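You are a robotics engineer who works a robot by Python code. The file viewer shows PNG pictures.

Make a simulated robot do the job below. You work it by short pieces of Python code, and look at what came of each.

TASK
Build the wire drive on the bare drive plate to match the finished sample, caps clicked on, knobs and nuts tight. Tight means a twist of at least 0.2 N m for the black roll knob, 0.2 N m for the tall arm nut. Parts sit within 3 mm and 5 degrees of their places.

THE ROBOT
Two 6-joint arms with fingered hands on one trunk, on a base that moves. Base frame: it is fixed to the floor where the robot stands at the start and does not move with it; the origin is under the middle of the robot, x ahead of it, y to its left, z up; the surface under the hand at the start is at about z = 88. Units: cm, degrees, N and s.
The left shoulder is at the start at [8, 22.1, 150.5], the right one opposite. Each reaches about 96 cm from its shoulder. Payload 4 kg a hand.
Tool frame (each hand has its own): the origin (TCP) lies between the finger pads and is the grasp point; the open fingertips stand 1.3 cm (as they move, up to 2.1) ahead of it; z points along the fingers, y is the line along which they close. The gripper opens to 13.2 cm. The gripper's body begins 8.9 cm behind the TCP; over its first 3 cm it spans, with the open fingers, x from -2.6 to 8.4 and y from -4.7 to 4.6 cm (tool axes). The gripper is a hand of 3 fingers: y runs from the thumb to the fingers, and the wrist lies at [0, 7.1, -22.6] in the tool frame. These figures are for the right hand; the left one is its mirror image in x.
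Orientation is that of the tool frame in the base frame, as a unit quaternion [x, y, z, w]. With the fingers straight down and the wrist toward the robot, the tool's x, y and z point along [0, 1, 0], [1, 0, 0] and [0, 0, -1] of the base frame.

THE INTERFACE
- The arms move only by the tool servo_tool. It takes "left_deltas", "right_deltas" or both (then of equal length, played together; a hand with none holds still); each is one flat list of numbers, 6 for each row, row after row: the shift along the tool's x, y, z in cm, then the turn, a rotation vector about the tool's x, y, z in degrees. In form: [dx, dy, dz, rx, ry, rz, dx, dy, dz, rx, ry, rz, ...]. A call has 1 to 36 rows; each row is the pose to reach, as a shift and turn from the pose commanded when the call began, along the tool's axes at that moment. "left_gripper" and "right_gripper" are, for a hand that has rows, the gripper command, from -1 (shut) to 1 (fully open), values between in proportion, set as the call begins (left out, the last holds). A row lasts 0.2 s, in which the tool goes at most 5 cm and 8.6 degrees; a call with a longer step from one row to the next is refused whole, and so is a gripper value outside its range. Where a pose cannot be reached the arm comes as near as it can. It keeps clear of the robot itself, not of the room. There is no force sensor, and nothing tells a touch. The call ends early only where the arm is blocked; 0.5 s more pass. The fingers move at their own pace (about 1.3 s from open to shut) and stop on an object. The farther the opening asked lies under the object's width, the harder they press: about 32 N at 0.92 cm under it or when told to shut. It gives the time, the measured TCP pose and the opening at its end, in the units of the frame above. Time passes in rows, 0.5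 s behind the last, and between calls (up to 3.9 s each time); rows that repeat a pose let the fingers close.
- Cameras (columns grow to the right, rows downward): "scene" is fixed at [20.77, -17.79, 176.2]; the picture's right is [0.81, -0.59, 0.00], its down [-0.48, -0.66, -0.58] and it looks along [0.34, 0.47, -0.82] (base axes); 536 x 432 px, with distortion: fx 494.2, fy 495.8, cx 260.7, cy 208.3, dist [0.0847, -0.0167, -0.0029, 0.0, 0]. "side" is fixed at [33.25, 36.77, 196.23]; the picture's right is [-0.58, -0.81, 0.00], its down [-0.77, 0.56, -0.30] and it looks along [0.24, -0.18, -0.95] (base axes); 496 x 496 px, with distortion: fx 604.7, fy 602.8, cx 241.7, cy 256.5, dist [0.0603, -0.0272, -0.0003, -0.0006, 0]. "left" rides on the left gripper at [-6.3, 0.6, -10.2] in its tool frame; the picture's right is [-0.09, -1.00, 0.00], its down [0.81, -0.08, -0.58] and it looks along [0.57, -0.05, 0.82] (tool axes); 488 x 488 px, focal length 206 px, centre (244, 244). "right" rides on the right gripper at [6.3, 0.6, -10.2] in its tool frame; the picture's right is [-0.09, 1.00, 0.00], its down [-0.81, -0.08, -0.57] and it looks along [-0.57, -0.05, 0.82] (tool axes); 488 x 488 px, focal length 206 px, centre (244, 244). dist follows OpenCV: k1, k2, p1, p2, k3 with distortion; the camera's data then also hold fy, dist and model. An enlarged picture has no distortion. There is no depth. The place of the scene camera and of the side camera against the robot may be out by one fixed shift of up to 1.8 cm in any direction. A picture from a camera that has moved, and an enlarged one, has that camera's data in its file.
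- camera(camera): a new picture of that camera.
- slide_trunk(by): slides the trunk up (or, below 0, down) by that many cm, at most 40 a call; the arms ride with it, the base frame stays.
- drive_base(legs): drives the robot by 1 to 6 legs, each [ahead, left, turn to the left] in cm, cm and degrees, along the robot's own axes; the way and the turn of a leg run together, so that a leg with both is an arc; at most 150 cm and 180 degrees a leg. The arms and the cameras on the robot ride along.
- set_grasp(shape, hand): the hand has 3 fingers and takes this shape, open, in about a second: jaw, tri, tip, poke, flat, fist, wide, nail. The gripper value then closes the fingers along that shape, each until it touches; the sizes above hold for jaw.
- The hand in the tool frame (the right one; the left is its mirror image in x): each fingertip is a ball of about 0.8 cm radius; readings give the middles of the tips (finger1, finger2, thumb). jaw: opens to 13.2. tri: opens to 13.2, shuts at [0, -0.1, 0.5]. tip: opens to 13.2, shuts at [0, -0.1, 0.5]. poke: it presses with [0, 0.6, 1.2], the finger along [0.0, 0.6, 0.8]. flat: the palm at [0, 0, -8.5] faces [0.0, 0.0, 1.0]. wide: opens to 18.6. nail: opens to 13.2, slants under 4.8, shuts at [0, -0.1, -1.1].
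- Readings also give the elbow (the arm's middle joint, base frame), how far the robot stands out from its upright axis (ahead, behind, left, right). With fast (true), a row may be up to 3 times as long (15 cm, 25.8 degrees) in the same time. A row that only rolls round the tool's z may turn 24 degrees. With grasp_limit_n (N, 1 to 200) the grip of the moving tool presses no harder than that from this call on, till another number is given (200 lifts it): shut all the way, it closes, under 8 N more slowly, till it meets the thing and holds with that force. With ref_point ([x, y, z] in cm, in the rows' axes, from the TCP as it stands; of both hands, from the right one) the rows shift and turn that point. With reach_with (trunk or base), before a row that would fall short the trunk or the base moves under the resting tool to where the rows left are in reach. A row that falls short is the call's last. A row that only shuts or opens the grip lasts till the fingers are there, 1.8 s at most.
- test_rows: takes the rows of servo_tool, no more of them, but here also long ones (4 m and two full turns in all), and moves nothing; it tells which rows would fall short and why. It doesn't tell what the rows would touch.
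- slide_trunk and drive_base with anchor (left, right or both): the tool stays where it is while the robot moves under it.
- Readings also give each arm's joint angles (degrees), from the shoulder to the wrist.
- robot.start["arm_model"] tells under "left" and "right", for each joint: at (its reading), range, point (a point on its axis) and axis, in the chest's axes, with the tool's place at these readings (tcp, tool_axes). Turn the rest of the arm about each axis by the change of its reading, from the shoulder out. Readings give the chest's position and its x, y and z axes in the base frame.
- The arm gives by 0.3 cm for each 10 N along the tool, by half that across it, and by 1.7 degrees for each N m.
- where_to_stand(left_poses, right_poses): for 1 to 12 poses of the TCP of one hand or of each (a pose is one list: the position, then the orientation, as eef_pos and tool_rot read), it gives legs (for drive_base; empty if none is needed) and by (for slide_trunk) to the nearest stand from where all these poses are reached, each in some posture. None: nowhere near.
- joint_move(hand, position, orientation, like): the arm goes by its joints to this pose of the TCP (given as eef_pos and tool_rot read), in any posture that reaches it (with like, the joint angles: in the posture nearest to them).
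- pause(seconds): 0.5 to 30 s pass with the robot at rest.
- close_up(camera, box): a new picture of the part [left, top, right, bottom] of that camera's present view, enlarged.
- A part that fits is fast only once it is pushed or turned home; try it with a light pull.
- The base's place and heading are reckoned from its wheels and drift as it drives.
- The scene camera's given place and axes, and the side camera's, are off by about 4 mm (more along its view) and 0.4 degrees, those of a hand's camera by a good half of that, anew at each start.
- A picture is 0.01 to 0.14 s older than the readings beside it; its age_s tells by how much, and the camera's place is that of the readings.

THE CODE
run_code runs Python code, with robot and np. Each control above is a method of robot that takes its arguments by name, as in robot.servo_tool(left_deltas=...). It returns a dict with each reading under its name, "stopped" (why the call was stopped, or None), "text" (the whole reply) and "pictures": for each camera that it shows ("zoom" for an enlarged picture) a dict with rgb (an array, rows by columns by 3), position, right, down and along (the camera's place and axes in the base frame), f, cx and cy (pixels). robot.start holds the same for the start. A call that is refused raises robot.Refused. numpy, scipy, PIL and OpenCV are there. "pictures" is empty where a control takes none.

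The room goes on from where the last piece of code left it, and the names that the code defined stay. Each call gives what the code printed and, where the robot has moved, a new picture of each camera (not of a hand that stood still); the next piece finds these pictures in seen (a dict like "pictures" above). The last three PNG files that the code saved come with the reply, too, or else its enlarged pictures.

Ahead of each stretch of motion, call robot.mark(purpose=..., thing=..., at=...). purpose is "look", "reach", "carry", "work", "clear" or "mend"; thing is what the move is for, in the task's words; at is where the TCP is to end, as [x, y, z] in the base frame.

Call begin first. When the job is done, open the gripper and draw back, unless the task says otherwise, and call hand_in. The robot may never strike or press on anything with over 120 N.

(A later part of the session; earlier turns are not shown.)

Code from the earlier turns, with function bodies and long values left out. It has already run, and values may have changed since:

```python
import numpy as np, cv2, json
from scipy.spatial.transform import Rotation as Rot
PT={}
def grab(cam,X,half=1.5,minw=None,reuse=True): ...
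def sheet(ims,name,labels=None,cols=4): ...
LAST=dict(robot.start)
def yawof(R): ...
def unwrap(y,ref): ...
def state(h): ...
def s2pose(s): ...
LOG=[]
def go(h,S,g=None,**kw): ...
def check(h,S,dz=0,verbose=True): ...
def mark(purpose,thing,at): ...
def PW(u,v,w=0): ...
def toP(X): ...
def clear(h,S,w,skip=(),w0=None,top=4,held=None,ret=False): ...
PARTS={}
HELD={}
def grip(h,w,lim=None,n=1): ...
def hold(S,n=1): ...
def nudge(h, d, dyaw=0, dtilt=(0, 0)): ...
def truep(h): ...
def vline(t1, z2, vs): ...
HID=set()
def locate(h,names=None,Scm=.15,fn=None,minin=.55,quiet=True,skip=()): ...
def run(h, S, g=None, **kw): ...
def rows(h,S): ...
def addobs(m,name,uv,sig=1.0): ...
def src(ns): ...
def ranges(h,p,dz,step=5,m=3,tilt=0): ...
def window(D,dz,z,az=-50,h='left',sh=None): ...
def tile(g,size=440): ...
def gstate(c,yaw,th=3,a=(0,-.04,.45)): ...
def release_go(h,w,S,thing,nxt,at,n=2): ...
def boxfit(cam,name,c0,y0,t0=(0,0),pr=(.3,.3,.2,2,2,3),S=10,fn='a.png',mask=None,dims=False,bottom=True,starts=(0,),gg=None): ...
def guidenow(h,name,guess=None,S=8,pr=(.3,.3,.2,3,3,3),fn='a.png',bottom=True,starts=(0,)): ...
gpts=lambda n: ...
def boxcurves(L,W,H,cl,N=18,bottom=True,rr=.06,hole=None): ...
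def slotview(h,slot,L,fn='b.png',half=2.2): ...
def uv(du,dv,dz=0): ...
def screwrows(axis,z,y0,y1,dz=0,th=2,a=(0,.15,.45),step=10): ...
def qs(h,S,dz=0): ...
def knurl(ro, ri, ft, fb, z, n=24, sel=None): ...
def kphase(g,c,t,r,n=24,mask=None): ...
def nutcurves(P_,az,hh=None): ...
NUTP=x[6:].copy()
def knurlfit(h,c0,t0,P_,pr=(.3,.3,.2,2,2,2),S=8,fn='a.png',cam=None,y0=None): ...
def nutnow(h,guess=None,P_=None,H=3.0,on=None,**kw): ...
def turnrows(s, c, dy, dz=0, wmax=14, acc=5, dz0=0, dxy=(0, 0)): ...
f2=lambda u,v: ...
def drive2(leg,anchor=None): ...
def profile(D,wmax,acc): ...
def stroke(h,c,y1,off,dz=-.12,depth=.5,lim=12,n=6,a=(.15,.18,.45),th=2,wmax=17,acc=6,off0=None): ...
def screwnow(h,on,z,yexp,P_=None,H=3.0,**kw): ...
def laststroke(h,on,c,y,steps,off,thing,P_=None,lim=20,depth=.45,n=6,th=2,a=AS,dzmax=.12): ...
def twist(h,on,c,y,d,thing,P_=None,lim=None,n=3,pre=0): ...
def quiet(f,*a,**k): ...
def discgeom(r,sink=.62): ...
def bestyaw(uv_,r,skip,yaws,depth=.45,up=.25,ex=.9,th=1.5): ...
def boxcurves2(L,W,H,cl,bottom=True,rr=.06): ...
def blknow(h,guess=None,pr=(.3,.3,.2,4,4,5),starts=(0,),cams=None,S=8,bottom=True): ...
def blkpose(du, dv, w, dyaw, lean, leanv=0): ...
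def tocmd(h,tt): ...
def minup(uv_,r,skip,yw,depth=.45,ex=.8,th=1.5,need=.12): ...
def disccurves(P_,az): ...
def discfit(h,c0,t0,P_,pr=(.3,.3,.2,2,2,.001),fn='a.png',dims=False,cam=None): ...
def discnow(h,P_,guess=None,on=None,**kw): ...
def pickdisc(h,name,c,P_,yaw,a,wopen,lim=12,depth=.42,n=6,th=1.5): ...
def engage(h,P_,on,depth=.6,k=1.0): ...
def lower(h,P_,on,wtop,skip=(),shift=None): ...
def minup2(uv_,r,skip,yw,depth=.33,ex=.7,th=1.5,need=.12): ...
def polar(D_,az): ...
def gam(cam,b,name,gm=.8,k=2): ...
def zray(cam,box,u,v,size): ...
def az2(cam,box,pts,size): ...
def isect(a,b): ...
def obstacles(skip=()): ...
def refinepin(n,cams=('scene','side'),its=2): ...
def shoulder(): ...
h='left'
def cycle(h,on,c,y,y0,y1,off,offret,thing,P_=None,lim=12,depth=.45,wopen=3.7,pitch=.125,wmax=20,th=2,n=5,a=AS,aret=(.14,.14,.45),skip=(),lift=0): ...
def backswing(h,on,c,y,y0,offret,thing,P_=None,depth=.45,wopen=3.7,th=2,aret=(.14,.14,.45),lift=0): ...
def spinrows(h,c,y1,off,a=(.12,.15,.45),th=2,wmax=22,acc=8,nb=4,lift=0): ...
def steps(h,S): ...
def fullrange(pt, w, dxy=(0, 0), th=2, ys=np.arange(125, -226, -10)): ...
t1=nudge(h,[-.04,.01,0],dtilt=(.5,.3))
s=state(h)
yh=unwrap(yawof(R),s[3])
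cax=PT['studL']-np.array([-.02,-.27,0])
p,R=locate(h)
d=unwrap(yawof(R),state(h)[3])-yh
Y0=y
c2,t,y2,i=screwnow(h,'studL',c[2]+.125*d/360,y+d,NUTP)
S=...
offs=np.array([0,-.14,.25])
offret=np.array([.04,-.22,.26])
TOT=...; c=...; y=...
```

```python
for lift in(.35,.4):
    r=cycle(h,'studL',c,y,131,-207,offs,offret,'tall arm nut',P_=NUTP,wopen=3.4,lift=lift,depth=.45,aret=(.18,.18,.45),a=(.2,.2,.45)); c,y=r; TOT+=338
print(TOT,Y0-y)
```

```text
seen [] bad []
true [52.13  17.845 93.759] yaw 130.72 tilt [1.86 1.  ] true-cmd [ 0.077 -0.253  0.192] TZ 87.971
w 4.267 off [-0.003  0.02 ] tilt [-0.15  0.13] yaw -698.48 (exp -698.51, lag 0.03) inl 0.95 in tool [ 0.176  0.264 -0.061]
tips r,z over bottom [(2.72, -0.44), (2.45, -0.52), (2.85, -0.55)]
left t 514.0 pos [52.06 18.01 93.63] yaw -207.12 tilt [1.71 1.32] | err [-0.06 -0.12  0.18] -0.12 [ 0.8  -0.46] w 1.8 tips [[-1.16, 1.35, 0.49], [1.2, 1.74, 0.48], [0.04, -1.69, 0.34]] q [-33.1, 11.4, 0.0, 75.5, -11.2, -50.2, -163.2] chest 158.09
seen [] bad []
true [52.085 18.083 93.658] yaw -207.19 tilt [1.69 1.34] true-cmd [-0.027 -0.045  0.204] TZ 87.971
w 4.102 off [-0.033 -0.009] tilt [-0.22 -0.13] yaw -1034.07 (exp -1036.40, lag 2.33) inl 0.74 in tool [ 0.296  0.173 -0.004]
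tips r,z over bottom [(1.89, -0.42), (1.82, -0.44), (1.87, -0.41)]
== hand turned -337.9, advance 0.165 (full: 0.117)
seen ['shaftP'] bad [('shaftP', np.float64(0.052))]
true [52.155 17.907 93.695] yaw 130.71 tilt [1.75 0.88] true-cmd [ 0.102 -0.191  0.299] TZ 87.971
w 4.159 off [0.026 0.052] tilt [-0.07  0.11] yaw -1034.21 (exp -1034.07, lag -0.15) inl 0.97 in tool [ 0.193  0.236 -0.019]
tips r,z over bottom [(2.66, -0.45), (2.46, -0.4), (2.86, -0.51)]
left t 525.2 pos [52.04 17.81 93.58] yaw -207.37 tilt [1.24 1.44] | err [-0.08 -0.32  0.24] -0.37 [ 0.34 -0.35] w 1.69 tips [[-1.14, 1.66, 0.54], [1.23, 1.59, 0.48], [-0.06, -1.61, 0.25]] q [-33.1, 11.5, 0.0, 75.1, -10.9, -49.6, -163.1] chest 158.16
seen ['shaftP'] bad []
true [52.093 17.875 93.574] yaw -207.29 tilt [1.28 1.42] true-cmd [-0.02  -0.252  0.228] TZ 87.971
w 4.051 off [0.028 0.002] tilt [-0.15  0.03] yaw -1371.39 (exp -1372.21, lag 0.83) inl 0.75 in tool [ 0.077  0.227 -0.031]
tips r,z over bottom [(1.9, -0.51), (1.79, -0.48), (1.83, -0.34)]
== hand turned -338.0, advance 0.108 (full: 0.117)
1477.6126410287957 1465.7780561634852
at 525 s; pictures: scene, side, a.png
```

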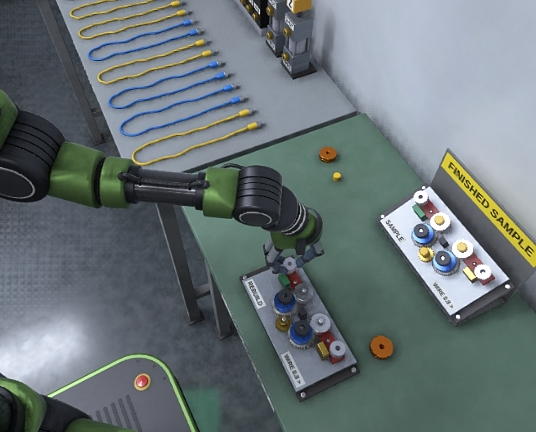

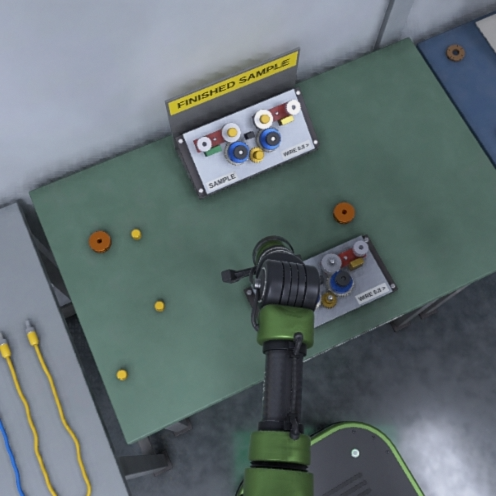

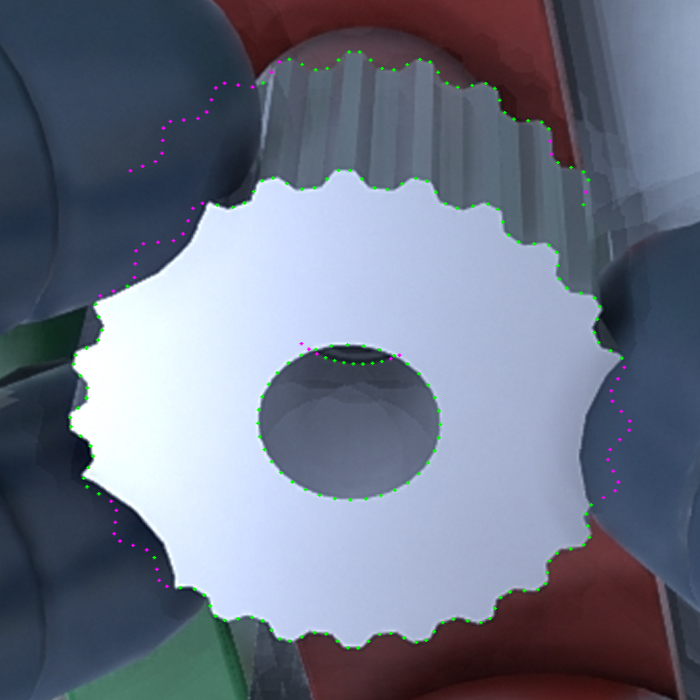

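```python
offret=np.array([-.02,-.27,.26]); offs=np.array([-.02,-.2,.22])
c[2]=PW(0,0,4.02)[2]
c,y=backswing(h,'studL',c,y,-100,offret,'tall arm nut',NUTP,depth=.47,wopen=3.4,aret=(.18,.2,.45),lift=.3)
c,y=laststroke(h,'studL',c,y,[6,8,8,8,8,8,6,4,2],offs,'tall arm nut',NUTP,lim=200,depth=.48,a=(.2,.24,.45),dzmax=.02,n=3); print(Y0-y)
```

```text
seen ['shaftP', 'pinR', 'orange1', 'cap2'] bad [('shaftP', np.float64(0.036))]
true [51.655 18.159 93.545] yaw -100.46 tilt [-1.66 -0.17] true-cmd [-0.051 -0.262  0.25 ] TZ 87.972
w 4.040 off [ 0.002 -0.031] tilt [0.04 0.1 ] yaw -1371.18 (exp -1371.39, lag 0.20) inl 0.94 in tool [ 0.225  0.247 -0.049]
tips r,z over bottom [(2.65, -0.52), (2.49, -0.53), (2.83, -0.58)]
left t 531.7 pos [51.84 18.53 93.28] yaw -157.62 tilt [-0.18  1.62] | err [-0.17  0.14 -0.04] 0.38 [ 0.57 -0.24] w 1.89 tips [[-1.22, 1.12, 0.31], [1.2, 1.8, 0.53], [0.01, -1.58, 0.2]] q [-37.7, 16.7, 0.0, 67.6, -37.2, -71.7, -105.0] chest 158.18
seen ['orange1'] bad []
true [51.85  18.515 93.467] yaw -157.61 tilt [-0.28  1.57] true-cmd [-0.163  0.127  0.141] TZ 87.972
w 4.043 off [-0.029  0.055] tilt [ 0.06 -0.12] yaw -1425.49 (exp -1428.34, lag 2.85) inl 0.69 in tool [ 0.491  0.26  -0.133]
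tips r,z over bottom [(1.92, -0.41), (1.71, -0.62), (1.89, -0.38)]
== hand turned -57.2, advance -0.002 (full: 0.020); yaw true-cmd 0.39
1519.886564580462
at 532 s; pictures: scene, left, side, a.png
```

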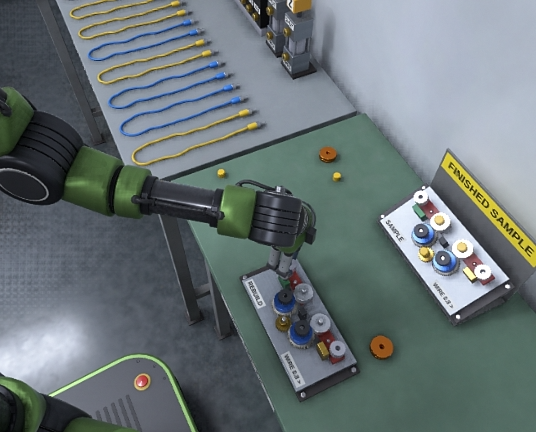

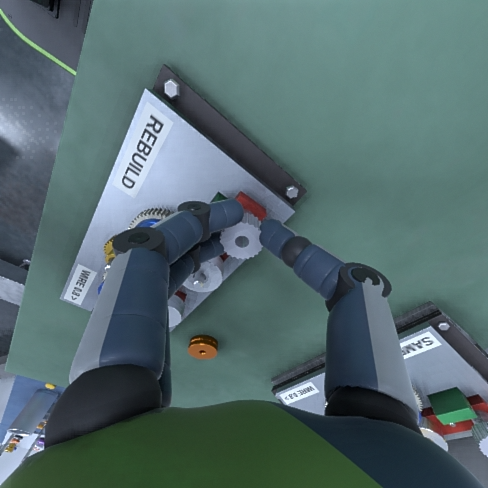

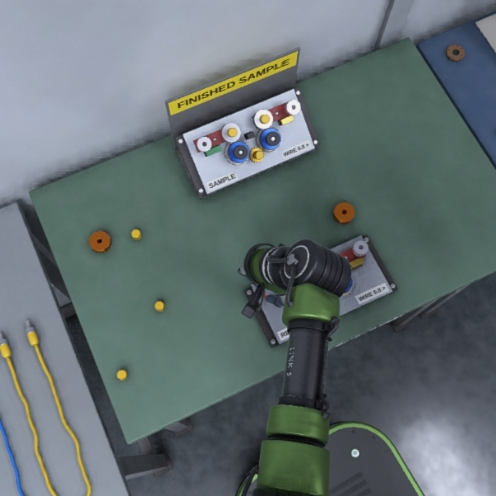

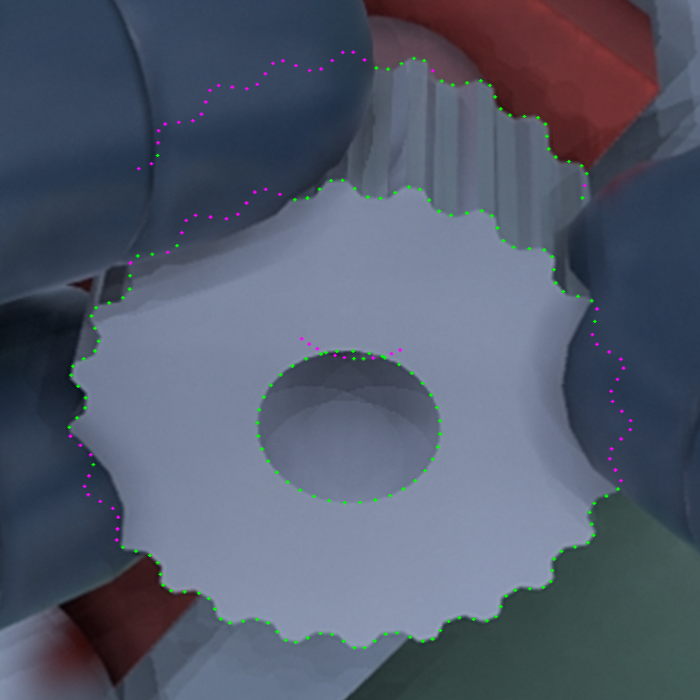

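```python
c,y=twist(h,'studL',c,y,10,'tall arm nut',NUTP,n=3)
```

```text
left t 532.9 pos [52.16 18.47 93.47] yaw -167.55 tilt [0.1 1.8] | err [0.04 0.1  0.14] 0.46 [ 0.52 -0.16] w 1.84 tips [[-1.15, 0.85, 0.26], [1.21, 1.86, 0.46], [0.01, -1.58, 0.2]] q [-37.0, 15.1, 0.0, 69.9, -34.7, -66.1, -114.8] chest 158.17
seen ['orange1'] bad []
true [52.052 18.524 93.402] yaw -167.61 tilt [0.19 1.8 ] true-cmd [-0.065  0.147  0.078] TZ 87.972
w 3.999 off [0.021 0.026] tilt [-0.01  0.02] yaw -1428.12 (exp -1430.49, lag 2.37) inl 0.62 in tool [ 0.532  0.328 -0.155]
tips r,z over bottom [(1.77, -0.38), (1.69, -0.58), (1.97, -0.41)]
== hand turned -10.00, part turned -2.63; yaw true-cmd 0.39
at 533 s; pictures: scene, left, side, a.png
```

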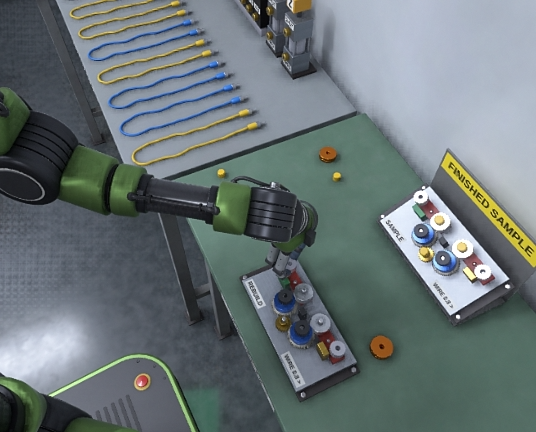

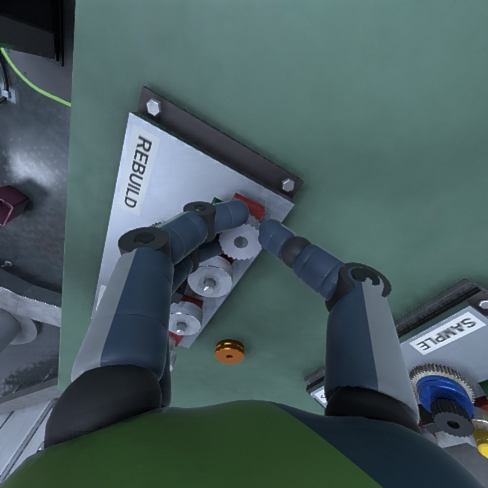

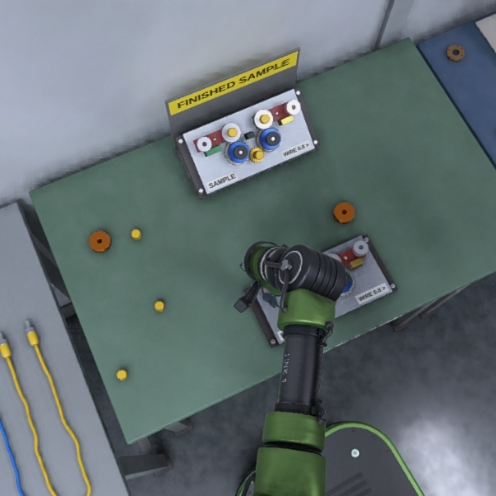

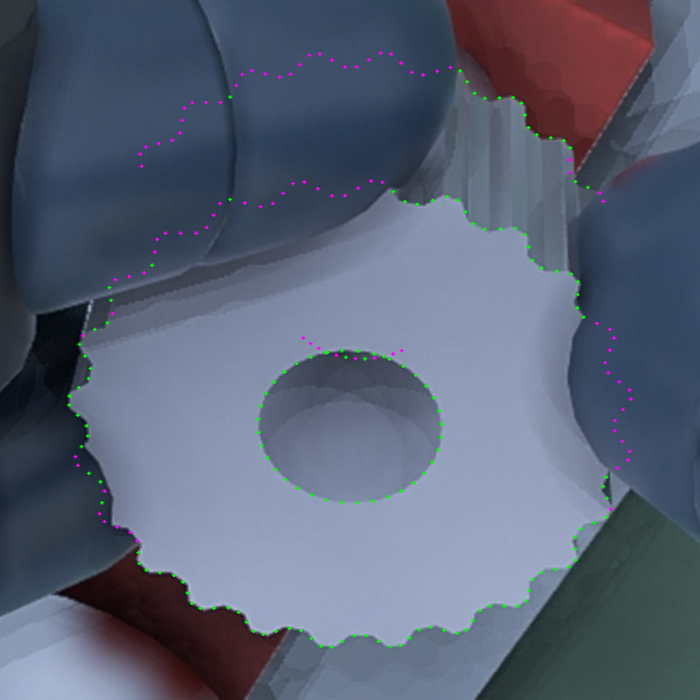

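```python
PARTS['nut2']=dict(c=np.r_[PT['studL'][:2],PW(0,0,1.0)[2]]); HID.add('studL')
q7=LAST['left_joint angles'][6]
mark('clear','tall arm nut',state(h)[:3]); grip(h,3.5,200,n=1); HELD.pop(h,None)
p,R=locate(h); c,t,y,i=screwnow(h,'studL',c[2],y,NUTP); print(LAST['left_joint angles'][6]-q7)
for n in ('cap1','cap2','cap3'):
  for dz in(0,-4,-8):
    print(n,dz,ranges(h,PT[n]+[0,0,-.2],dz))
for n in ('apL','apR','shaftP'):
  for dz in(0,-4,-8):
    print(n,dz,ranges(h,PT[n]+[0,0,.2],dz),ranges(h,PT[n]+[0,0,2.5],dz))
```

```text
left t 534.4 pos [52.13 18.22 93.57] yaw -168.19 tilt [-0.08  1.37] | err [ 0.02 -0.16  0.25] -0.19 [ 0.33 -0.58] w 3.54 tips [[-1.19, 2.6, 0.53], [1.19, 2.63, 0.52], [-0.05, -2.76, 0.35]] q [-37.1, 15.1, 0.0, 70.1, -34.7, -65.7, -115.1] chest 158.08
seen ['pinR', 'orange1'] bad [('pinR', np.float64(0.125))]
true [52.101 18.237 93.547] yaw -168.21 tilt [-0.04  1.42] true-cmd [-0.015 -0.14   0.226] TZ 87.973
w 4.013 off [-0.015  0.027] tilt [-0.09  0.01] yaw -1426.96 (exp -1428.12, lag 1.16) inl 0.95 in tool [ 0.238  0.343 -0.021]
tips r,z over bottom [(2.68, -0.49), (2.49, -0.49), (3.11, -0.44)]
-0.29999999999999716
cap1 0 []
cap1 -4 []
cap1 -8 ['-190..-180(j7 -168..-149)', '150..155(j7 151..161)']
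cap2 0 ['-185..-95(j7 -161..-60)', '60..155(j7 56..162)']
cap2 -4 ['-185..-60(j7 -163..-36)', '30..155(j7 37..164)']
cap2 -8 ['-185..-55(j7 -164..-37)', '25..155(j7 38..166)']
cap3 0 ['-175..170(j7 -166..166)']
cap3 -4 ['-175..-55(j7 -168..-49)', '50..170(j7 49..167)']
cap3 -8 ['-170..-70(j7 -162..-66)', '65..170(j7 66..168)']
apL 0 ['-215..-110(j7 -166..-53)', '20..125(j7 50..161)'] ['-215..-90(j7 -167..-39)', '5..125(j7 40..162)']
apL -4 ['-215..-75(j7 -167..-27)', '-10..125(j7 29..163)'] ['-215..-90(j7 -168..-44)', '0..125(j7 41..163)']
apL -8 ['-215..-100(j7 -168..-56)', '15..125(j7 57..164)'] ['-210..-110(j7 -163..-67)', '25..125(j7 69..165)']
apR 0 ['-220..-145(j7 -164..-74)', '50..120(j7 77..161)'] ['-220..-130(j7 -165..-64)', '35..120(j7 67..162)']
apR -4 ['-220..-125(j7 -166..-63)', '25..120(j7 61..163)'] ['-220..-110(j7 -167..-53)', '10..120(j7 50..164)']
apR -8 ['-220..-100(j7 -167..-46)', '0..120(j7 43..164)'] ['-220..-90(j7 -168..-39)', '-10..120(j7 37..165)']
shaftP 0 ['-220..-85(j7 -163..-29)', '-15..120(j7 28..163)'] ['-220..120(j7 -164..164)']
shaftP -4 ['-220..-95(j7 -165..-42)', '-5..120(j7 42..165)'] ['-220..-110(j7 -166..-58)', '10..120(j7 58..166)']
shaftP -8 ['-220..-115(j7 -166..-65)', '15..120(j7 65..166)'] ['-220..-120(j7 -167..-72)', '20..120(j7 72..167)']
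at 534 s; pictures: scene, left, side, a.png
```

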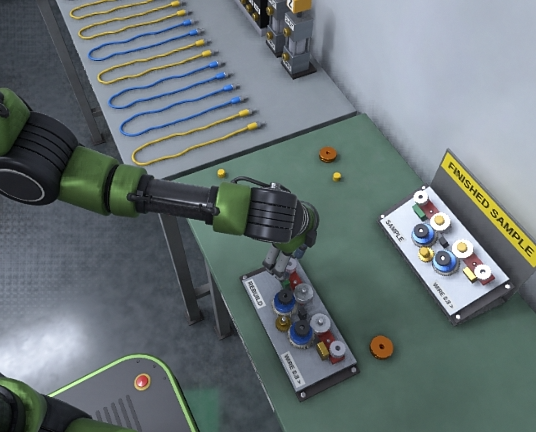

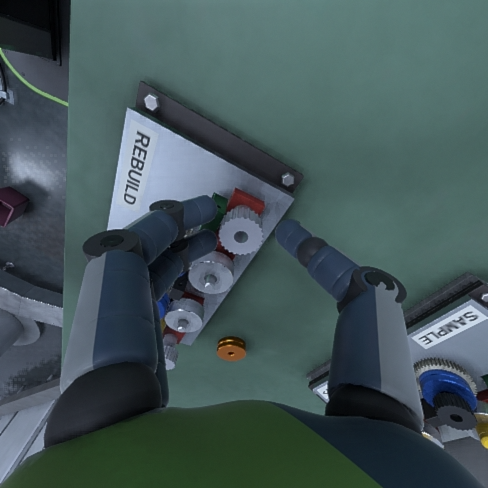

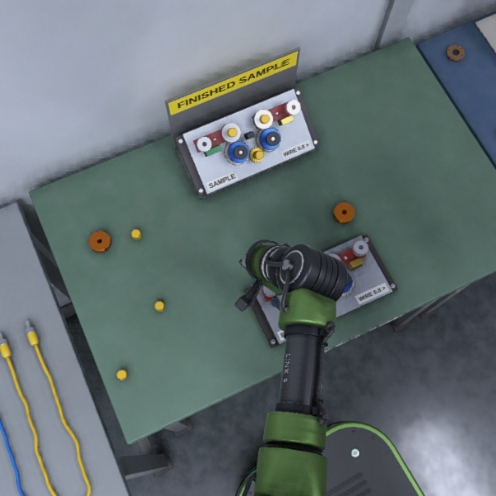

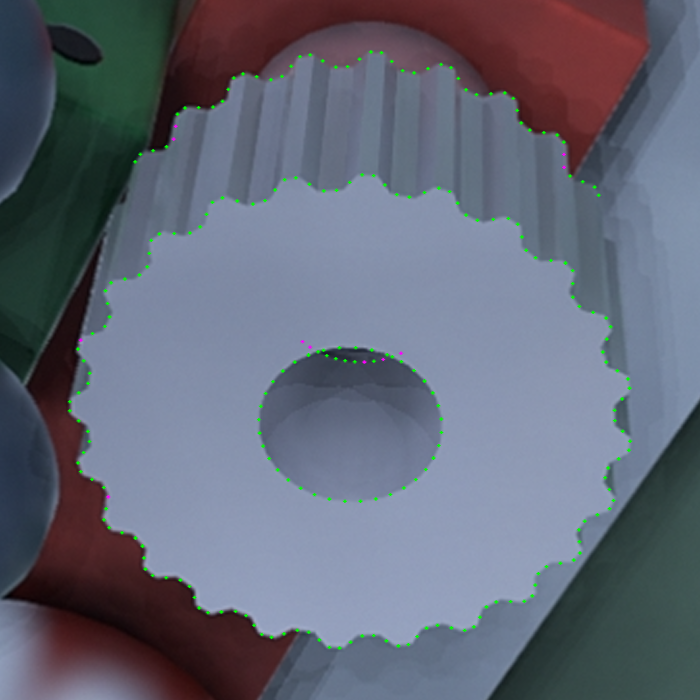

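```python
for dep in(.5,.6):
    S=np.array([gstate(np.r_[PT['studL'][:2],PW(0,0,4.0)[2]-dep],yv,2,(.15,.24,.45)) for yv in(-168,-178,-188,-198)])
    clear(h,S,1.8,skip=('studL','nut2')); clear(h,S[:1],3.5,skip=('studL','nut2'))
print(toP(PARTS['green']['c']+[0,0,3.3]))
g=grab(h,PW(-7.5,0.8,2.3),3.0); sheet([tile(g,700)],'b.png')
```

```text
clear [(0.41, 'green', (2, 14)), (1.62, 'pinL', (0, 14)), (1.69, 'arm1', (0, 44)), (1.81, 'knob1', (0, 9))]
clear [(0.44, 'green', (0, 14)), (1.45, 'knob1', (0, 9)), (1.8, 'arm1', (0, 14)), (1.84, 'blue2', (0, 13))]
clear [(0.31, 'green', (2, 14)), (1.54, 'pinL', (0, 14)), (1.6, 'arm1', (0, 44)), (1.78, 'knob1', (0, 9))]
clear [(0.34, 'green', (0, 14)), (1.41, 'knob1', (0, 9)), (1.7, 'arm1', (0, 14)), (1.78, 'blue2', (0, 13))]
[-7.59734335  1.19654453  2.28700443]
at 534 s; pictures: b.png
```

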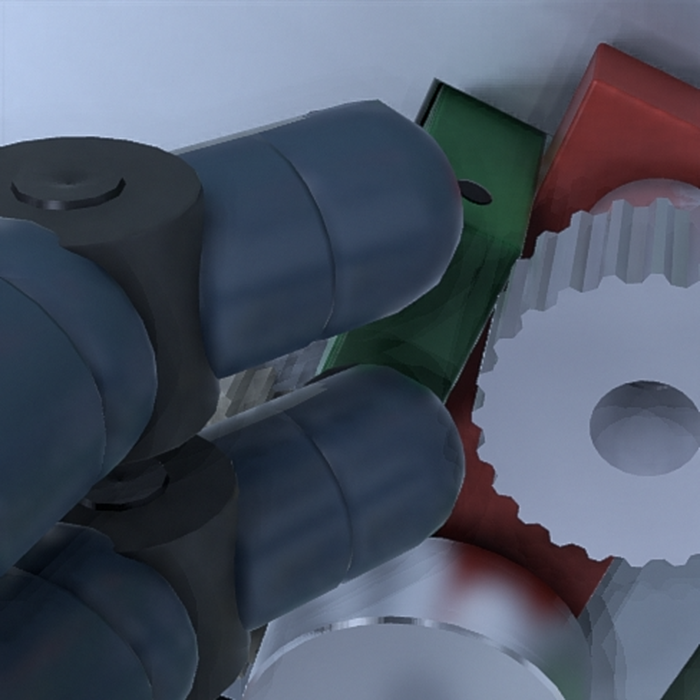

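```python
s=state(h); p,R=truep(h); off0=p-s[:3]
g0=gstate(np.r_[c[:2],c[2]-.6],s[3],2,(.14,.28,.45))-np.r_[off0,0,0,0]
mark('work','tall arm nut',g0[:3]); go(h,[g0]*4,0,grasp_limit_n=200); locate(h); c,t,y,i=screwnow(h,'studL',c[2],y,NUTP)
c,y=twist(h,'studL',c,y,11,'tall arm nut',NUTP,n=3); print(LAST['left_joint angles'][6])
```

```text
left t 535.7 pos [52.08 18.08 93.18] yaw -168.19 tilt [0.05 1.71] | err [-0.01 -0.2  -0.01] -0.19 [ 0.46 -0.24] w 1.68 tips [[-1.2, 1.38, 0.56], [1.25, 1.66, 0.52], [0.01, -1.64, 0.28]] q [-37.3, 15.3, 0.0, 69.5, -34.8, -65.6, -114.7] chest 158.07
seen ['pinR', 'orange1'] bad [('pinR', np.float64(0.096))]
true [52.038 18.108 93.374] yaw -168.18 tilt [0.02 1.64] true-cmd [-0.051 -0.163  0.183] TZ 87.973
w 4.023 off [0.001 0.036] tilt [-0.06  0.09] yaw -1426.97 (exp -1426.96, lag -0.01) inl 0.85 in tool [ 0.118  0.242 -0.206]
tips r,z over bottom [(1.76, -0.73), (1.83, -0.7), (1.87, -0.53)]
left t 537.4 pos [52.08 17.93 93.33] yaw -178.75 tilt [0.21 1.54] | err [-0.04 -0.3   0.14] 0.25 [ 0.24 -0.46] w 1.67 tips [[-1.21, 1.59, 0.47], [1.19, 1.51, 0.55], [0.01, -1.64, 0.28]] q [-36.4, 13.7, 0.0, 71.8, -30.5, -60.0, -125.9] chest 158.13
seen ['orange1'] bad []
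true [52.086 18.006 93.368] yaw -178.75 tilt [0.27 1.61] true-cmd [-0.038 -0.223  0.179] TZ 87.973
w 4.019 off [0.018 0.027] tilt [-0.04 -0.05] yaw -1427.90 (exp -1432.26, lag 4.36) inl 0.83 in tool [ 0.065  0.246 -0.207]
tips r,z over bottom [(1.87, -0.63), (1.71, -0.73), (1.87, -0.54)]
== hand turned -10.57, part turned -0.92; yaw true-cmd 0.26
-125.9
at 537 s; pictures: scene, left, side, a.png
```

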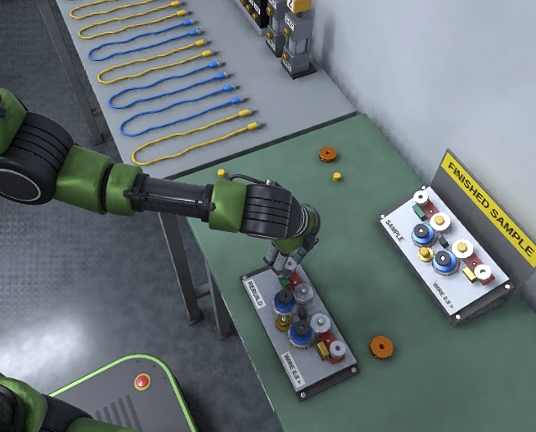

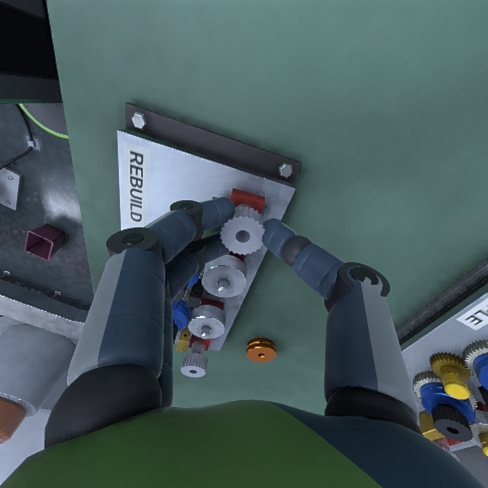

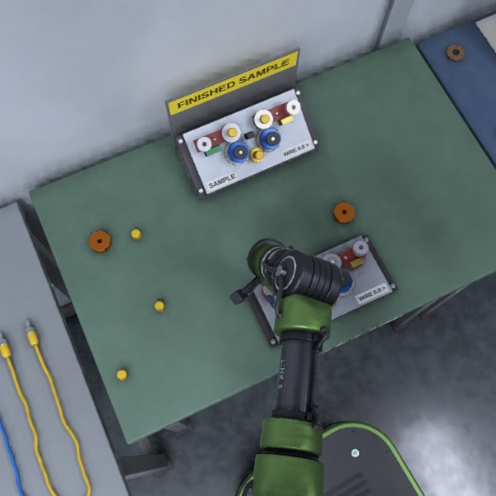

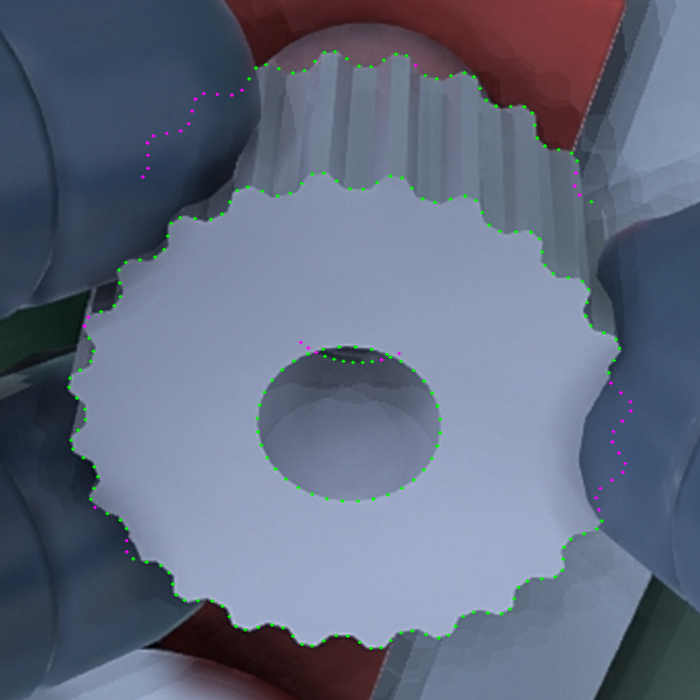

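```python
c,y=twist(h,'studL',c,y,12,'tall arm nut',NUTP,n=3); print(LAST['left_joint angles'][6])
```

```text
left t 538.6 pos [52.13 17.72 93.41] yaw -191.08 tilt [0.46 1.58] | err [-0.01 -0.46  0.22] -0.08 [ 0.08 -0.39] w 1.7 tips [[-1.19, 1.85, 0.46], [1.18, 1.29, 0.51], [-0.02, -1.5, 0.3]] q [-35.3, 12.5, 0.0, 73.5, -23.6, -54.2, -140.3] chest 158.21
seen ['orange1'] bad []
true [52.128 17.78  93.469] yaw -191.03 tilt [0.48 1.55] true-cmd [-0.011 -0.394  0.281] TZ 87.973
w 4.088 off [0.066 0.121] tilt [-0.03  0.1 ] yaw -1428.27 (exp -1434.04, lag 5.77) inl 0.80 in tool [-0.2    0.281 -0.174]
tips r,z over bottom [(1.87, -0.59), (1.72, -0.66), (1.78, -0.52)]
== hand turned -12.28, part turned -0.37; yaw true-cmd -0.03
-140.3
at 539 s; pictures: scene, left, side, a.png
```

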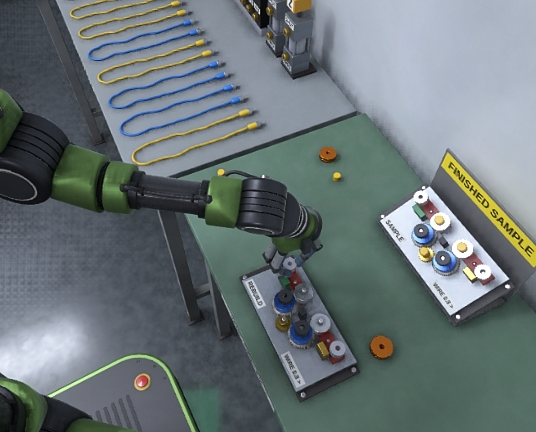

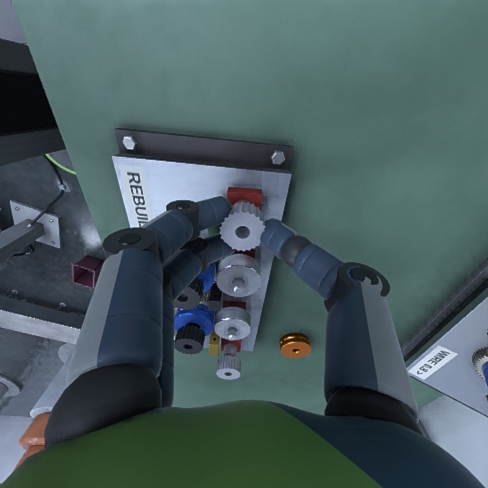

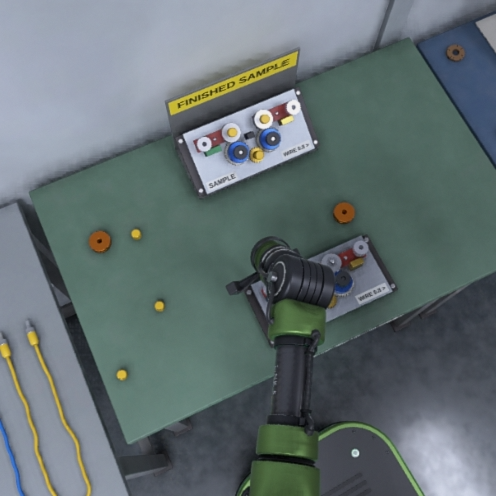

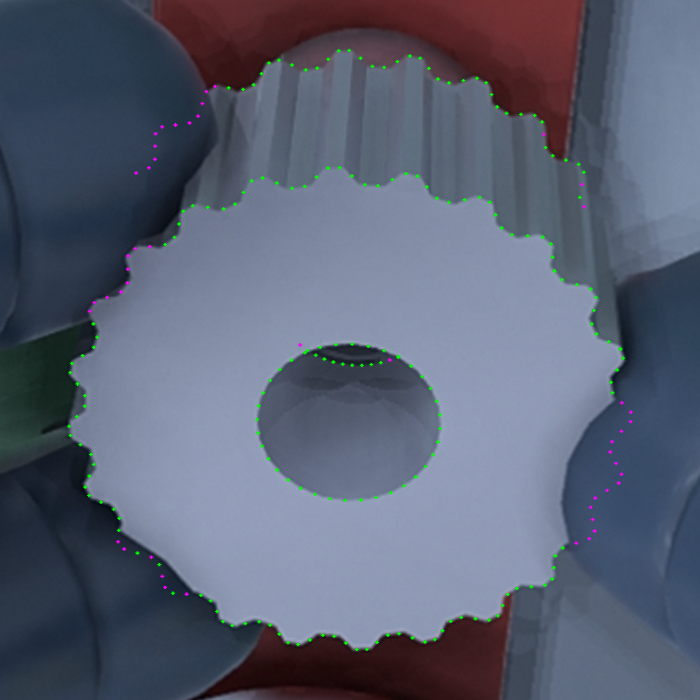

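```python
print(type(LOG[-1]),LOG[-1]); print(LAST['text'][:1500])
```

```text
<class 'tuple'> ('left', 191, array([  52.13913119,   18.1732734 ,   93.18917381, -191.00519846,    0.38300314,    1.96347106]), (array([52.13338872, 17.71699949, 93.41049986]), array([[-0.19228762, -0.98095251, -0.02752539],
       [-0.98133517,  0.192137  ,  0.00804096],
       [-0.00259915,  0.02855781, -0.99958876]])), 1.7, [[-1.19, 1.85, 0.46], [1.18, 1.29, 0.51], [-0.02, -1.5, 0.3]], [-35.3, 12.5, 0.0, 73.5, -23.6, -54.2, -140.3])
clock: 538.6
left_eef_pos: [52.16, 17.9, 93.41]
left_tool_rot: [-0.636, 0.772, 0.012, -0.008]
left_width: 1.7
left_shape: jaw
left_fingertips: [[-1.19, 1.85, 0.46], [1.18, 1.29, 0.51], [-0.02, -1.5, 0.3]]
left_joint angles: [-35.3, 12.5, 0.0, 73.5, -23.6, -54.2, -140.3]
left_elbow: [20.58, 41.99, 122.22]
right_eef_pos: [25.5, -25.54, 112.27]
right_tool_rot: [0.086, 0.996, 0.003, 0.001]
right_width: 5.47
right_shape: jaw
right_fingertips: [[1.21, 3.57, 0.46], [-1.19, 3.4, 0.46], [-0.02, -3.75, 0.39]]
right_joint angles: [43.8, -5.1, 0.0, 126.4, -28.8, -92.3, -139.6]
right_elbow: [6.61, 5.56, 120.59]
left joints allow a turn about the tool's z of: [20.0, -130.0]
trunk travel left (down, up): [-83.4, 0.6]
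robot x, y, heading: [0.96, 28.94, -6.8]
stands out: [58.2, 29.0, 31.8, 58.4]
chest position: [1.48, 28.68, 158.21]
chest axes: [[0.9927, -0.1209, -0.0022], [0.1209, 0.9927, 0.0017], [0.0019, -0.0019, 1.0]]
at 539 s; pictures: none, as the robot has not moved
```

```python
def tab(a,b):
    for e in LOG:
        if e[0]=='left' and a<=e[1]<=b:
            s=e[2]; p,R=e[3]; pc,Rc=s2pose(s); d=Rc.T@(p-pc); w=Rot.from_matrix(Rc.T@R).as_rotvec(degrees=True)
            print(e[1],'cmd',s[:4].round(1),'dpos',d.round(2),'drot',w.round(2),'w',e[4],'tips',[tuple(t[1:]) for t in e[5]],'q7',e[6][6])
tab(112,191)
```

```text
0.35] w 1.93 tips [(1.46, 0.34), (1.9, 0.4), (-1.5, 0.28)] q7 -160.2
138 cmd [ 46.    6.5  93.8 112. ] dpos [-0.01 -0.24 -0.14] drot [-0.07 -0.19  0.13] w 3.35 tips [(2.5, 0.65), (2.54, 0.47), (-2.65, 0.42)] q7 156.0
139 cmd [  46.     6.7   93.8 -218. ] dpos [ 0.08 -0.   -0.21] drot [ 0.01 -0.36  0.35] w 1.8 tips [(1.38, 0.48), (1.65, 0.54), (-1.69, 0.24)] q7 -160.2
140 cmd [ 46.    6.5  93.8 114. ] dpos [ 0.23 -0.22 -0.11] drot [-0.29 -0.28  0.36] w 3.34 tips [(2.62, 0.63), (2.51, 0.46), (-2.7, 0.4)] q7 159.0
141 cmd [  46.1    6.6   93.7 -219. ] dpos [ 0.06  0.04 -0.23] drot [ 0.26 -0.35  0.37] w 1.5 tips [(1.44, 0.53), (1.68, 0.54), (-1.68, 0.39)] q7 -161.5
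142 cmd [ 46.    6.6  93.7 114. ] dpos [ 0.02 -0.17 -0.21] drot [ 0.16 -0.18  0.24] w 3.43 tips [(2.52, 0.49), (2.61, 0.53), (-2.65, 0.35)] q7 158.7
143 cmd [45.7  6.4 93.6 64. ] dpos [-0.15 -0.14 -0.04] drot [-0.45 -0.39  0.16] w 1.7 tips [(1.53, 0.53), (1.66, 0.49), (-1.47, 0.33)] q7 102.2
144 cmd [45.7  6.4 93.6 51. ] dpos [-0.07 -0.21 -0.14] drot [-0.37 -0.14 -0.54] w 1.71 tips [(1.53, 0.53), (1.66, 0.49), (-1.47, 0.33)] q7 91.1
145 cmd [45.6  6.4 93.6 45.5] dpos [-0.08 -0.19 -0.16] drot [-0.54  0.17 -0.41] w 1.7 tips [(1.53, 0.53), (1.66, 0.49), (-1.47, 0.33)] q7 86.5
146 cmd [45.6  6.4 93.6 37.5] dpos [-0.08 -0.05 -0.11] drot [-0.07  0.25 -0.51] w 1.7 tips [(1.53, 0.53), (1.66, 0.49), (-1.47, 0.33)] q7 79.7
147 cmd [45.6  6.4 93.6 37.5] dpos [-0.08 -0.17 -0.25] drot [-0.01  0.08  0.16] w 3.3 tips [(2.42, 0.55), (2.43, 0.42), (-2.52, 0.34)] q7 79.1
148 cmd [ 64.6  21.6  93.1 104. ] dpos [-0.15 -0.15 -0.17] drot [ 0.09 -0.49  0.36] w 3.97 tips [(2.81, 0.47), (2.78, 0.49), (-2.91, 0.36)] q7 112.7
150 cmd [ 62.6  24.2  89.5 104. ] dpos [-0.01 -0.2  -0.37] drot [-0.15 -0.4   0.14] w 3.97 tips [(2.81, 0.47), (2.78, 0.49), (-2.91, 0.36)] q7 106.8
151 cmd [ 62.6  24.2  89.5 104. ] dpos [-0.02 -0.21 -0.36] drot [-0.15 -0.4   0.14] w 1.76 tips [(1.43, 0.52), (1.7, 0.61), (-1.82, 0.4)] q7 106.8
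152 cmd [ 47.2  13.3  95.6 117.8] dpos [-0.03 -0.1  -0.25] drot [ 0.06 -0.53  0.14] w 1.75 tips [(1.27, 0.49), (1.7, 0.61), (-1.82, 0.4)] q7 158.1
153 cmd [ 47.2  13.3  94.6 117.7] dpos [ 0.13 -0.13 -0.24] drot [ 0.09 -0.27  0.29] w 1.76 tips [(1.32, 0.4), (1.73, 0.53), (-1.82, 0.4)] q7 157.0
154 cmd [ 47.2  13.3  93.9 117.8] dpos [ 0.16 -0.13 -0.18] drot [ 0.26 -0.47  0.29] w 1.8 tips [(1.32, 0.4), (1.73, 0.53), (-1.78, 0.38)] q7 156.4
155 cmd [  47.1   13.4   93.8 -212. ] dpos [ 0.12 -0.1  -0.25] drot [ 0.23 -0.75  0.35] w 1.86 tips [(1.18, 0.39), (1.59, 0.52), (-1.78, 0.38)] q7 -161.1
156 cmd [ 47.2  13.1  94.1 119. ] dpos [ 0.09 -0.24 -0.27] drot [-0.29 -0.25  0.35] w 3.48 tips [(2.46, 0.49), (2.58, 0.55), (-2.58, 0.35)] q7 158.0
157 cmd [  47.2   13.3   94.  -212. ] dpos [ 0.07  0.03 -0.15] drot [ 0.08 -0.28  0.16] w 1.78 tips [(1.26, 0.45), (1.75, 0.48), (-1.65, 0.29)] q7 -159.7
158 cmd [ 47.2  13.2  94.  119. ] dpos [ 0.2  -0.18 -0.26] drot [-0.04 -0.3   0.34] w 3.55 tips [(2.49, 0.59), (2.49, 0.5), (-2.61, 0.38)] q7 157.7
159 cmd [  47.3   13.2   93.9 -212. ] dpos [-0.04 -0.01 -0.1 ] drot [-0.17 -0.55  0.31] w 1.86 tips [(1.33, 0.43), (1.81, 0.55), (-1.73, 0.24)] q7 -159.8
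160 cmd [ 47.2  13.2  93.8 119. ] dpos [ 0.07 -0.36 -0.25] drot [-0.04 -0.3   0.34] w 3.66 tips [(2.55, 0.55), (2.46, 0.49), (-2.58, 0.34)] q7 157.8
161 cmd [  47.3   13.2   93.7 -212. ] dpos [ 0.24 -0.04 -0.05] drot [ 0.09 -0.54  0.4 ] w 1.76 tips [(1.52, 0.52), (1.66, 0.48), (-1.72, 0.45)] q7 -159.7
162 cmd [ 47.1  13.2  93.7 119. ] dpos [ 0.16 -0.24 -0.11] drot [ 0.05 -0.63  0.09] w 3.52 tips [(2.49, 0.44), (2.47, 0.48), (-2.67, 0.36)] q7 158.1
163 cmd [ 46.8  13.5  93.7 -80. ] dpos [-0.09  0.22 -0.07] drot [ 0.24  0.2  -0.26] w 1.91 tips [(1.4, 0.42), (1.67, 0.45), (-1.51, 0.28)] q7 -30.6
164 cmd [ 46.8  13.5  93.7 -93. ] dpos [-0.05  0.23 -0.07] drot [ 0.27  0.05 -0.08] w 1.9 tips [(1.4, 0.42), (1.67, 0.45), (-1.51, 0.28)] q7 -42.6
165 cmd [  46.9   13.5   93.7 -106. ] dpos [0.06 0.27 0.05] drot [ 0.32  0.48 -0.3 ] w 1.9 tips [(1.4, 0.42), (1.67, 0.45), (-1.55, 0.27)] q7 -53.8
166 cmd [  46.9   13.6   93.7 -116. ] dpos [ 0.21  0.15 -0.07] drot [ 0.38  0.16 -0.28] w 1.91 tips [(1.4, 0.42), (1.67, 0.45), (-1.46, 0.15)] q7 -62.5
167 cmd [  47.    13.6   93.7 -129. ] dpos [-0.21  0.14 -0.1 ] drot [ 0.21 -0.19 -0.52] w 1.91 tips [(1.27, 0.38), (1.79, 0.5), (-1.46, 0.15)] q7 -73.6
168 cmd [  47.    13.6   93.7 -129. ] dpos [ 0.16  0.   -0.04] drot [ 0.25 -0.1   0.47] w 3.5 tips [(2.49, 0.49), (2.51, 0.49), (-2.57, 0.41)] q7 -74.4
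169 cmd [  72.8   44.5   93.3 -170. ] dpos [ 0.31 -0.06 -0.49] drot [ 0.22 -0.13  0.21] w 4.01 tips [(2.77, 0.54), (2.82, 0.47), (-2.89, 0.42)] q7 -154.6
170 cmd [  72.6   44.7   90.5 -170. ] dpos [ 0.47 -0.11 -0.47] drot [ 0.3  -0.04  0.21] w 4.01 tips [(2.77, 0.54), (2.82, 0.47), (-2.89, 0.42)] q7 -151.1
171 cmd [  72.6   44.7   90.5 -170. ] dpos [ 0.45 -0.14 -0.44] drot [ 0.22 -0.13  0.21] w 1.9 tips [(1.63, 0.5), (1.96, 0.43), (-1.57, 0.35)] q7 -151.0
172 cmd [ 51.6  18.4  95.4 -78.2] dpos [-0.13  0.15 -0.15] drot [ 0.16 -0.    0.55] w 1.83 tips [(1.63, 0.5), (1.77, 0.43), (-1.75, 0.44)] q7 -38.6
173 cmd [ 51.7  18.3  95.2 -78.2] dpos [-0.14  0.26 -0.04] drot [0.2  0.37 0.6 ] w 1.78 tips [(1.63, 0.5), (1.77, 0.43), (-1.75, 0.44)] q7 -38.2
174 cmd [ 51.7  18.4  94.4 -78.2] dpos [-0.15  0.36 -0.25] drot [-0.02  0.34  0.49] w 1.78 tips [(1.63, 0.5), (1.77, 0.43), (-1.75, 0.44)] q7 -37.6
175 cmd [ 51.7  18.4  93.5 -78.2] dpos [-0.    0.26 -0.2 ] drot [-0.18  0.12  0.6 ] w 1.9 tips [(1.47, 0.52), (1.67, 0.47), (-1.75, 0.44)] q7 -36.8
176 cmd [  52.1   18.1   93.5 -204. ] dpos [ 0.11 -0.16 -0.29] drot [ 0.48 -0.41  0.28] w 1.89 tips [(1.65, 0.45), (1.78, 0.4), (-1.68, 0.32)] q7 -158.2
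177 cmd [ 52.1  18.1  93.8 131. ] dpos [ 0.2  -0.18 -0.33] drot [ 0.11 -0.1   0.19] w 3.45 tips [(2.49, 0.5), (2.5, 0.5), (-2.57, 0.47)] q7 163.9
178 cmd [  52.1   18.1   93.8 -207. ] dpos [ 0.09 -0.02 -0.08] drot [-0.04 -0.58  0.36] w 1.68 tips [(1.47, 0.52), (1.72, 0.54), (-1.76, 0.31)] q7 -163.6
179 cmd [ 52.1  18.1  93.7 131. ] dpos [ 0.1  -0.17 -0.18] drot [ 0.01 -0.5   0.18] w 3.44 tips [(2.53, 0.61), (2.52, 0.55), (-2.64, 0.37)] q7 164.0
180 cmd [  52.1   18.1   93.5 -207. ] dpos [ 0.1  -0.07 -0.15] drot [ 0.27 -0.66  0.61] w 1.65 tips [(1.46, 0.51), (1.6, 0.39), (-1.74, 0.4)] q7 -163.5
181 cmd [ 52.1  18.1  93.6 131. ] dpos [ 0.16 -0.26 -0.16] drot [-0.14 -0.43  0.29] w 3.42 tips [(2.59, 0.48), (2.47, 0.53), (-2.6, 0.39)] q7 164.0
182 cmd [  52.1   18.1   93.5 -207. ] dpos [ 0.13  0.   -0.18] drot [ 0.04 -0.92  0.1 ] w 1.8 tips [(1.35, 0.49), (1.74, 0.48), (-1.69, 0.34)] q7 -163.2
183 cmd [ 52.1  18.1  93.4 131. ] dpos [ 0.04 -0.18 -0.19] drot [ 0.01 -0.5   0.29] w 3.37 tips [(2.5, 0.52), (2.49, 0.44), (-2.64, 0.4)] q7 163.8
184 cmd [  52.1   18.1   93.3 -207. ] dpos [ 0.32 -0.07 -0.24] drot [ 0.15 -0.46  0.36] w 1.69 tips [(1.66, 0.54), (1.59, 0.48), (-1.61, 0.25)] q7 -163.1
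185 cmd [  51.7   18.4   93.3 -100. ] dpos [ 0.08  0.23 -0.22] drot [0.41 0.49 0.38] w 3.5 tips [(2.51, 0.52), (2.51, 0.56), (-2.59, 0.45)] q7 -55.3
186 cmd [  52.    18.4   93.3 -158. ] dpos [-0.19  0.1   0.04] drot [ 0.44 -0.44 -0.39] w 1.89 tips [(1.12, 0.31), (1.8, 0.53), (-1.58, 0.2)] q7 -105.0
187 cmd [  52.1   18.4   93.3 -168. ] dpos [-0.09 -0.05 -0.14] drot [ 0.26 -0.48 -0.46] w 1.84 tips [(0.85, 0.26), (1.86, 0.46), (-1.58, 0.2)] q7 -114.8
188 cmd [  52.1   18.4   93.3 -168. ] dpos [ 0.16  0.02 -0.25] drot [ 0.64 -0.2   0.18] w 3.54 tips [(2.6, 0.53), (2.63, 0.52), (-2.76, 0.35)] q7 -115.1
189 cmd [  52.1   18.3   93.2 -168. ] dpos [0.19 0.05 0.01] drot [ 0.33 -0.4   0.18] w 1.68 tips [(1.38, 0.56), (1.66, 0.52), (-1.64, 0.28)] q7 -114.7
190 cmd [  52.1   18.2   93.2 -179. ] dpos [ 0.3   0.05 -0.14] drot [ 0.47 -0.23 -0.26] w 1.67 tips [(1.59, 0.47), (1.51, 0.55), (-1.64, 0.28)] q7 -125.9
191 cmd [  52.1   18.2   93.2 -191. ] dpos [ 0.45 -0.07 -0.22] drot [ 0.36 -0.15  0.08] w 1.7 tips [(1.85, 0.46), (1.29, 0.51), (-1.5, 0.3)] q7 -140.3
at 539 s; pictures: none, as the robot has not moved
```

```python
tab(110,130)
```

```text
110 cmd [  83.1   22.2   89.  -178. ] dpos [ 0.14  0.22 -0.44] drot [ 0.29 -0.13  0.09] w 2.83 tips [(2.07, 0.47), (1.92, 0.5), (-2.38, 0.36)] q7 -144.6
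111 cmd [  49.8    6.    94.5 -133.1] dpos [-0.    0.38 -0.13] drot [ 0.3  -0.07  0.12] w 2.8 tips [(2.07, 0.47), (2.01, 0.56), (-2.28, 0.36)] q7 -79.2
112 cmd [  49.9    6.1   93.7 -133.1] dpos [ 0.1   0.35 -0.2 ] drot [ 0.39 -0.21  0.26] w 2.77 tips [(2.07, 0.47), (2.01, 0.56), (-2.28, 0.36)] q7 -78.6
113 cmd [  49.9    6.1   93.1 -133.1] dpos [ 0.02  0.33 -0.16] drot [ 0.39 -0.21  0.26] w 2.81 tips [(1.98, 0.42), (2.01, 0.56), (-2.28, 0.36)] q7 -77.9
114 cmd [  49.9    6.1   93.1 -133.1] dpos [-0.23  0.35 -0.21] drot [ 0.39 -0.21  0.26] w 3.35 tips [(2.29, 0.4), (2.43, 0.58), (-2.5, 0.37)] q7 -77.9
115 cmd [  87.9   33.1   91.3 -152. ] dpos [ 0.04  0.18 -0.55] drot [ 0.36 -0.39  0.04] w 3.48 tips [(2.52, 0.53), (2.58, 0.6), (-2.5, 0.37)] q7 -126.0
116 cmd [  87.8   33.1   88.8 -152. ] dpos [ 0.07  0.15 -0.56] drot [ 0.56 -0.5  -0.12] w 4.88 tips [(3.2, 0.53), (3.2, 0.5), (-3.34, 0.45)] q7 -122.2
117 cmd [  87.8   33.1   88.8 -152. ] dpos [-0.07  0.2  -0.62] drot [ 0.32 -0.23  0.04] w 2.9 tips [(2.01, 0.54), (2.12, 0.58), (-2.3, 0.35)] q7 -122.5
118 cmd [  51.2   12.5   94.6 -136.1] dpos [-0.32  0.11 -0.28] drot [0.25 0.04 0.28] w 2.89 tips [(2.01, 0.54), (2.12, 0.58), (-2.3, 0.35)] q7 -88.5
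119 cmd [  51.3   12.4   93.5 -136.1] dpos [-0.11  0.32 -0.16] drot [ 0.31 -0.24  0.37] w 2.89 tips [(2.01, 0.54), (2.12, 0.58), (-2.3, 0.35)] q7 -87.0
120 cmd [  51.1   12.4   93.1 -136.1] dpos [-0.14  0.11 -0.2 ] drot [ 0.31 -0.24  0.26] w 2.89 tips [(2.01, 0.54), (2.12, 0.58), (-2.3, 0.35)] q7 -86.6
121 cmd [  51.    12.4   93.  -136.1] dpos [-0.17  0.07 -0.4 ] drot [ 0.31 -0.24  0.26] w 2.89 tips [(2.01, 0.54), (2.12, 0.58), (-2.3, 0.35)] q7 -86.6
122 cmd [  51.    12.4   93.  -136.1] dpos [-0.14  0.1  -0.35] drot [ 0.31 -0.24  0.26] w 3.48 tips [(2.38, 0.34), (2.34, 0.49), (-2.45, 0.33)] q7 -86.5
123 cmd [  90.9   40.1   97.7 -133. ] dpos [-0.05  0.26 -0.65] drot [ 0.25 -0.12  0.11] w 3.64 tips [(2.62, 0.56), (2.67, 0.42), (-2.74, 0.41)] q7 -117.8
125 cmd [  90.9   40.1   89.3 -133. ] dpos [-0.06  0.27 -0.57] drot [ 0.25 -0.12  0.11] w 3.86 tips [(2.7, 0.54), (2.78, 0.44), (-2.9, 0.37)] q7 -114.3
126 cmd [  90.9   40.1   89.3 -133. ] dpos [-0.03  0.27 -0.59] drot [ 0.25 -0.12  0.11] w 1.82 tips [(1.43, 0.49), (1.71, 0.64), (-1.81, 0.44)] q7 -114.3
127 cmd [  72.    21.    94.6 -122. ] dpos [-0.32  0.31 -0.4 ] drot [0.35 0.02 0.09] w 1.8 tips [(1.43, 0.49), (1.71, 0.64), (-1.81, 0.44)] q7 -99.0
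130 cmd [ 45.4   6.7  95.7 -72.2] dpos [-0.09  0.17 -0.18] drot [0.28 0.47 0.4 ] w 1.73 tips [(1.43, 0.49), (1.74, 0.49), (-1.81, 0.44)] q7 -19.7
at 539 s; pictures: none, as the robot has not moved
```

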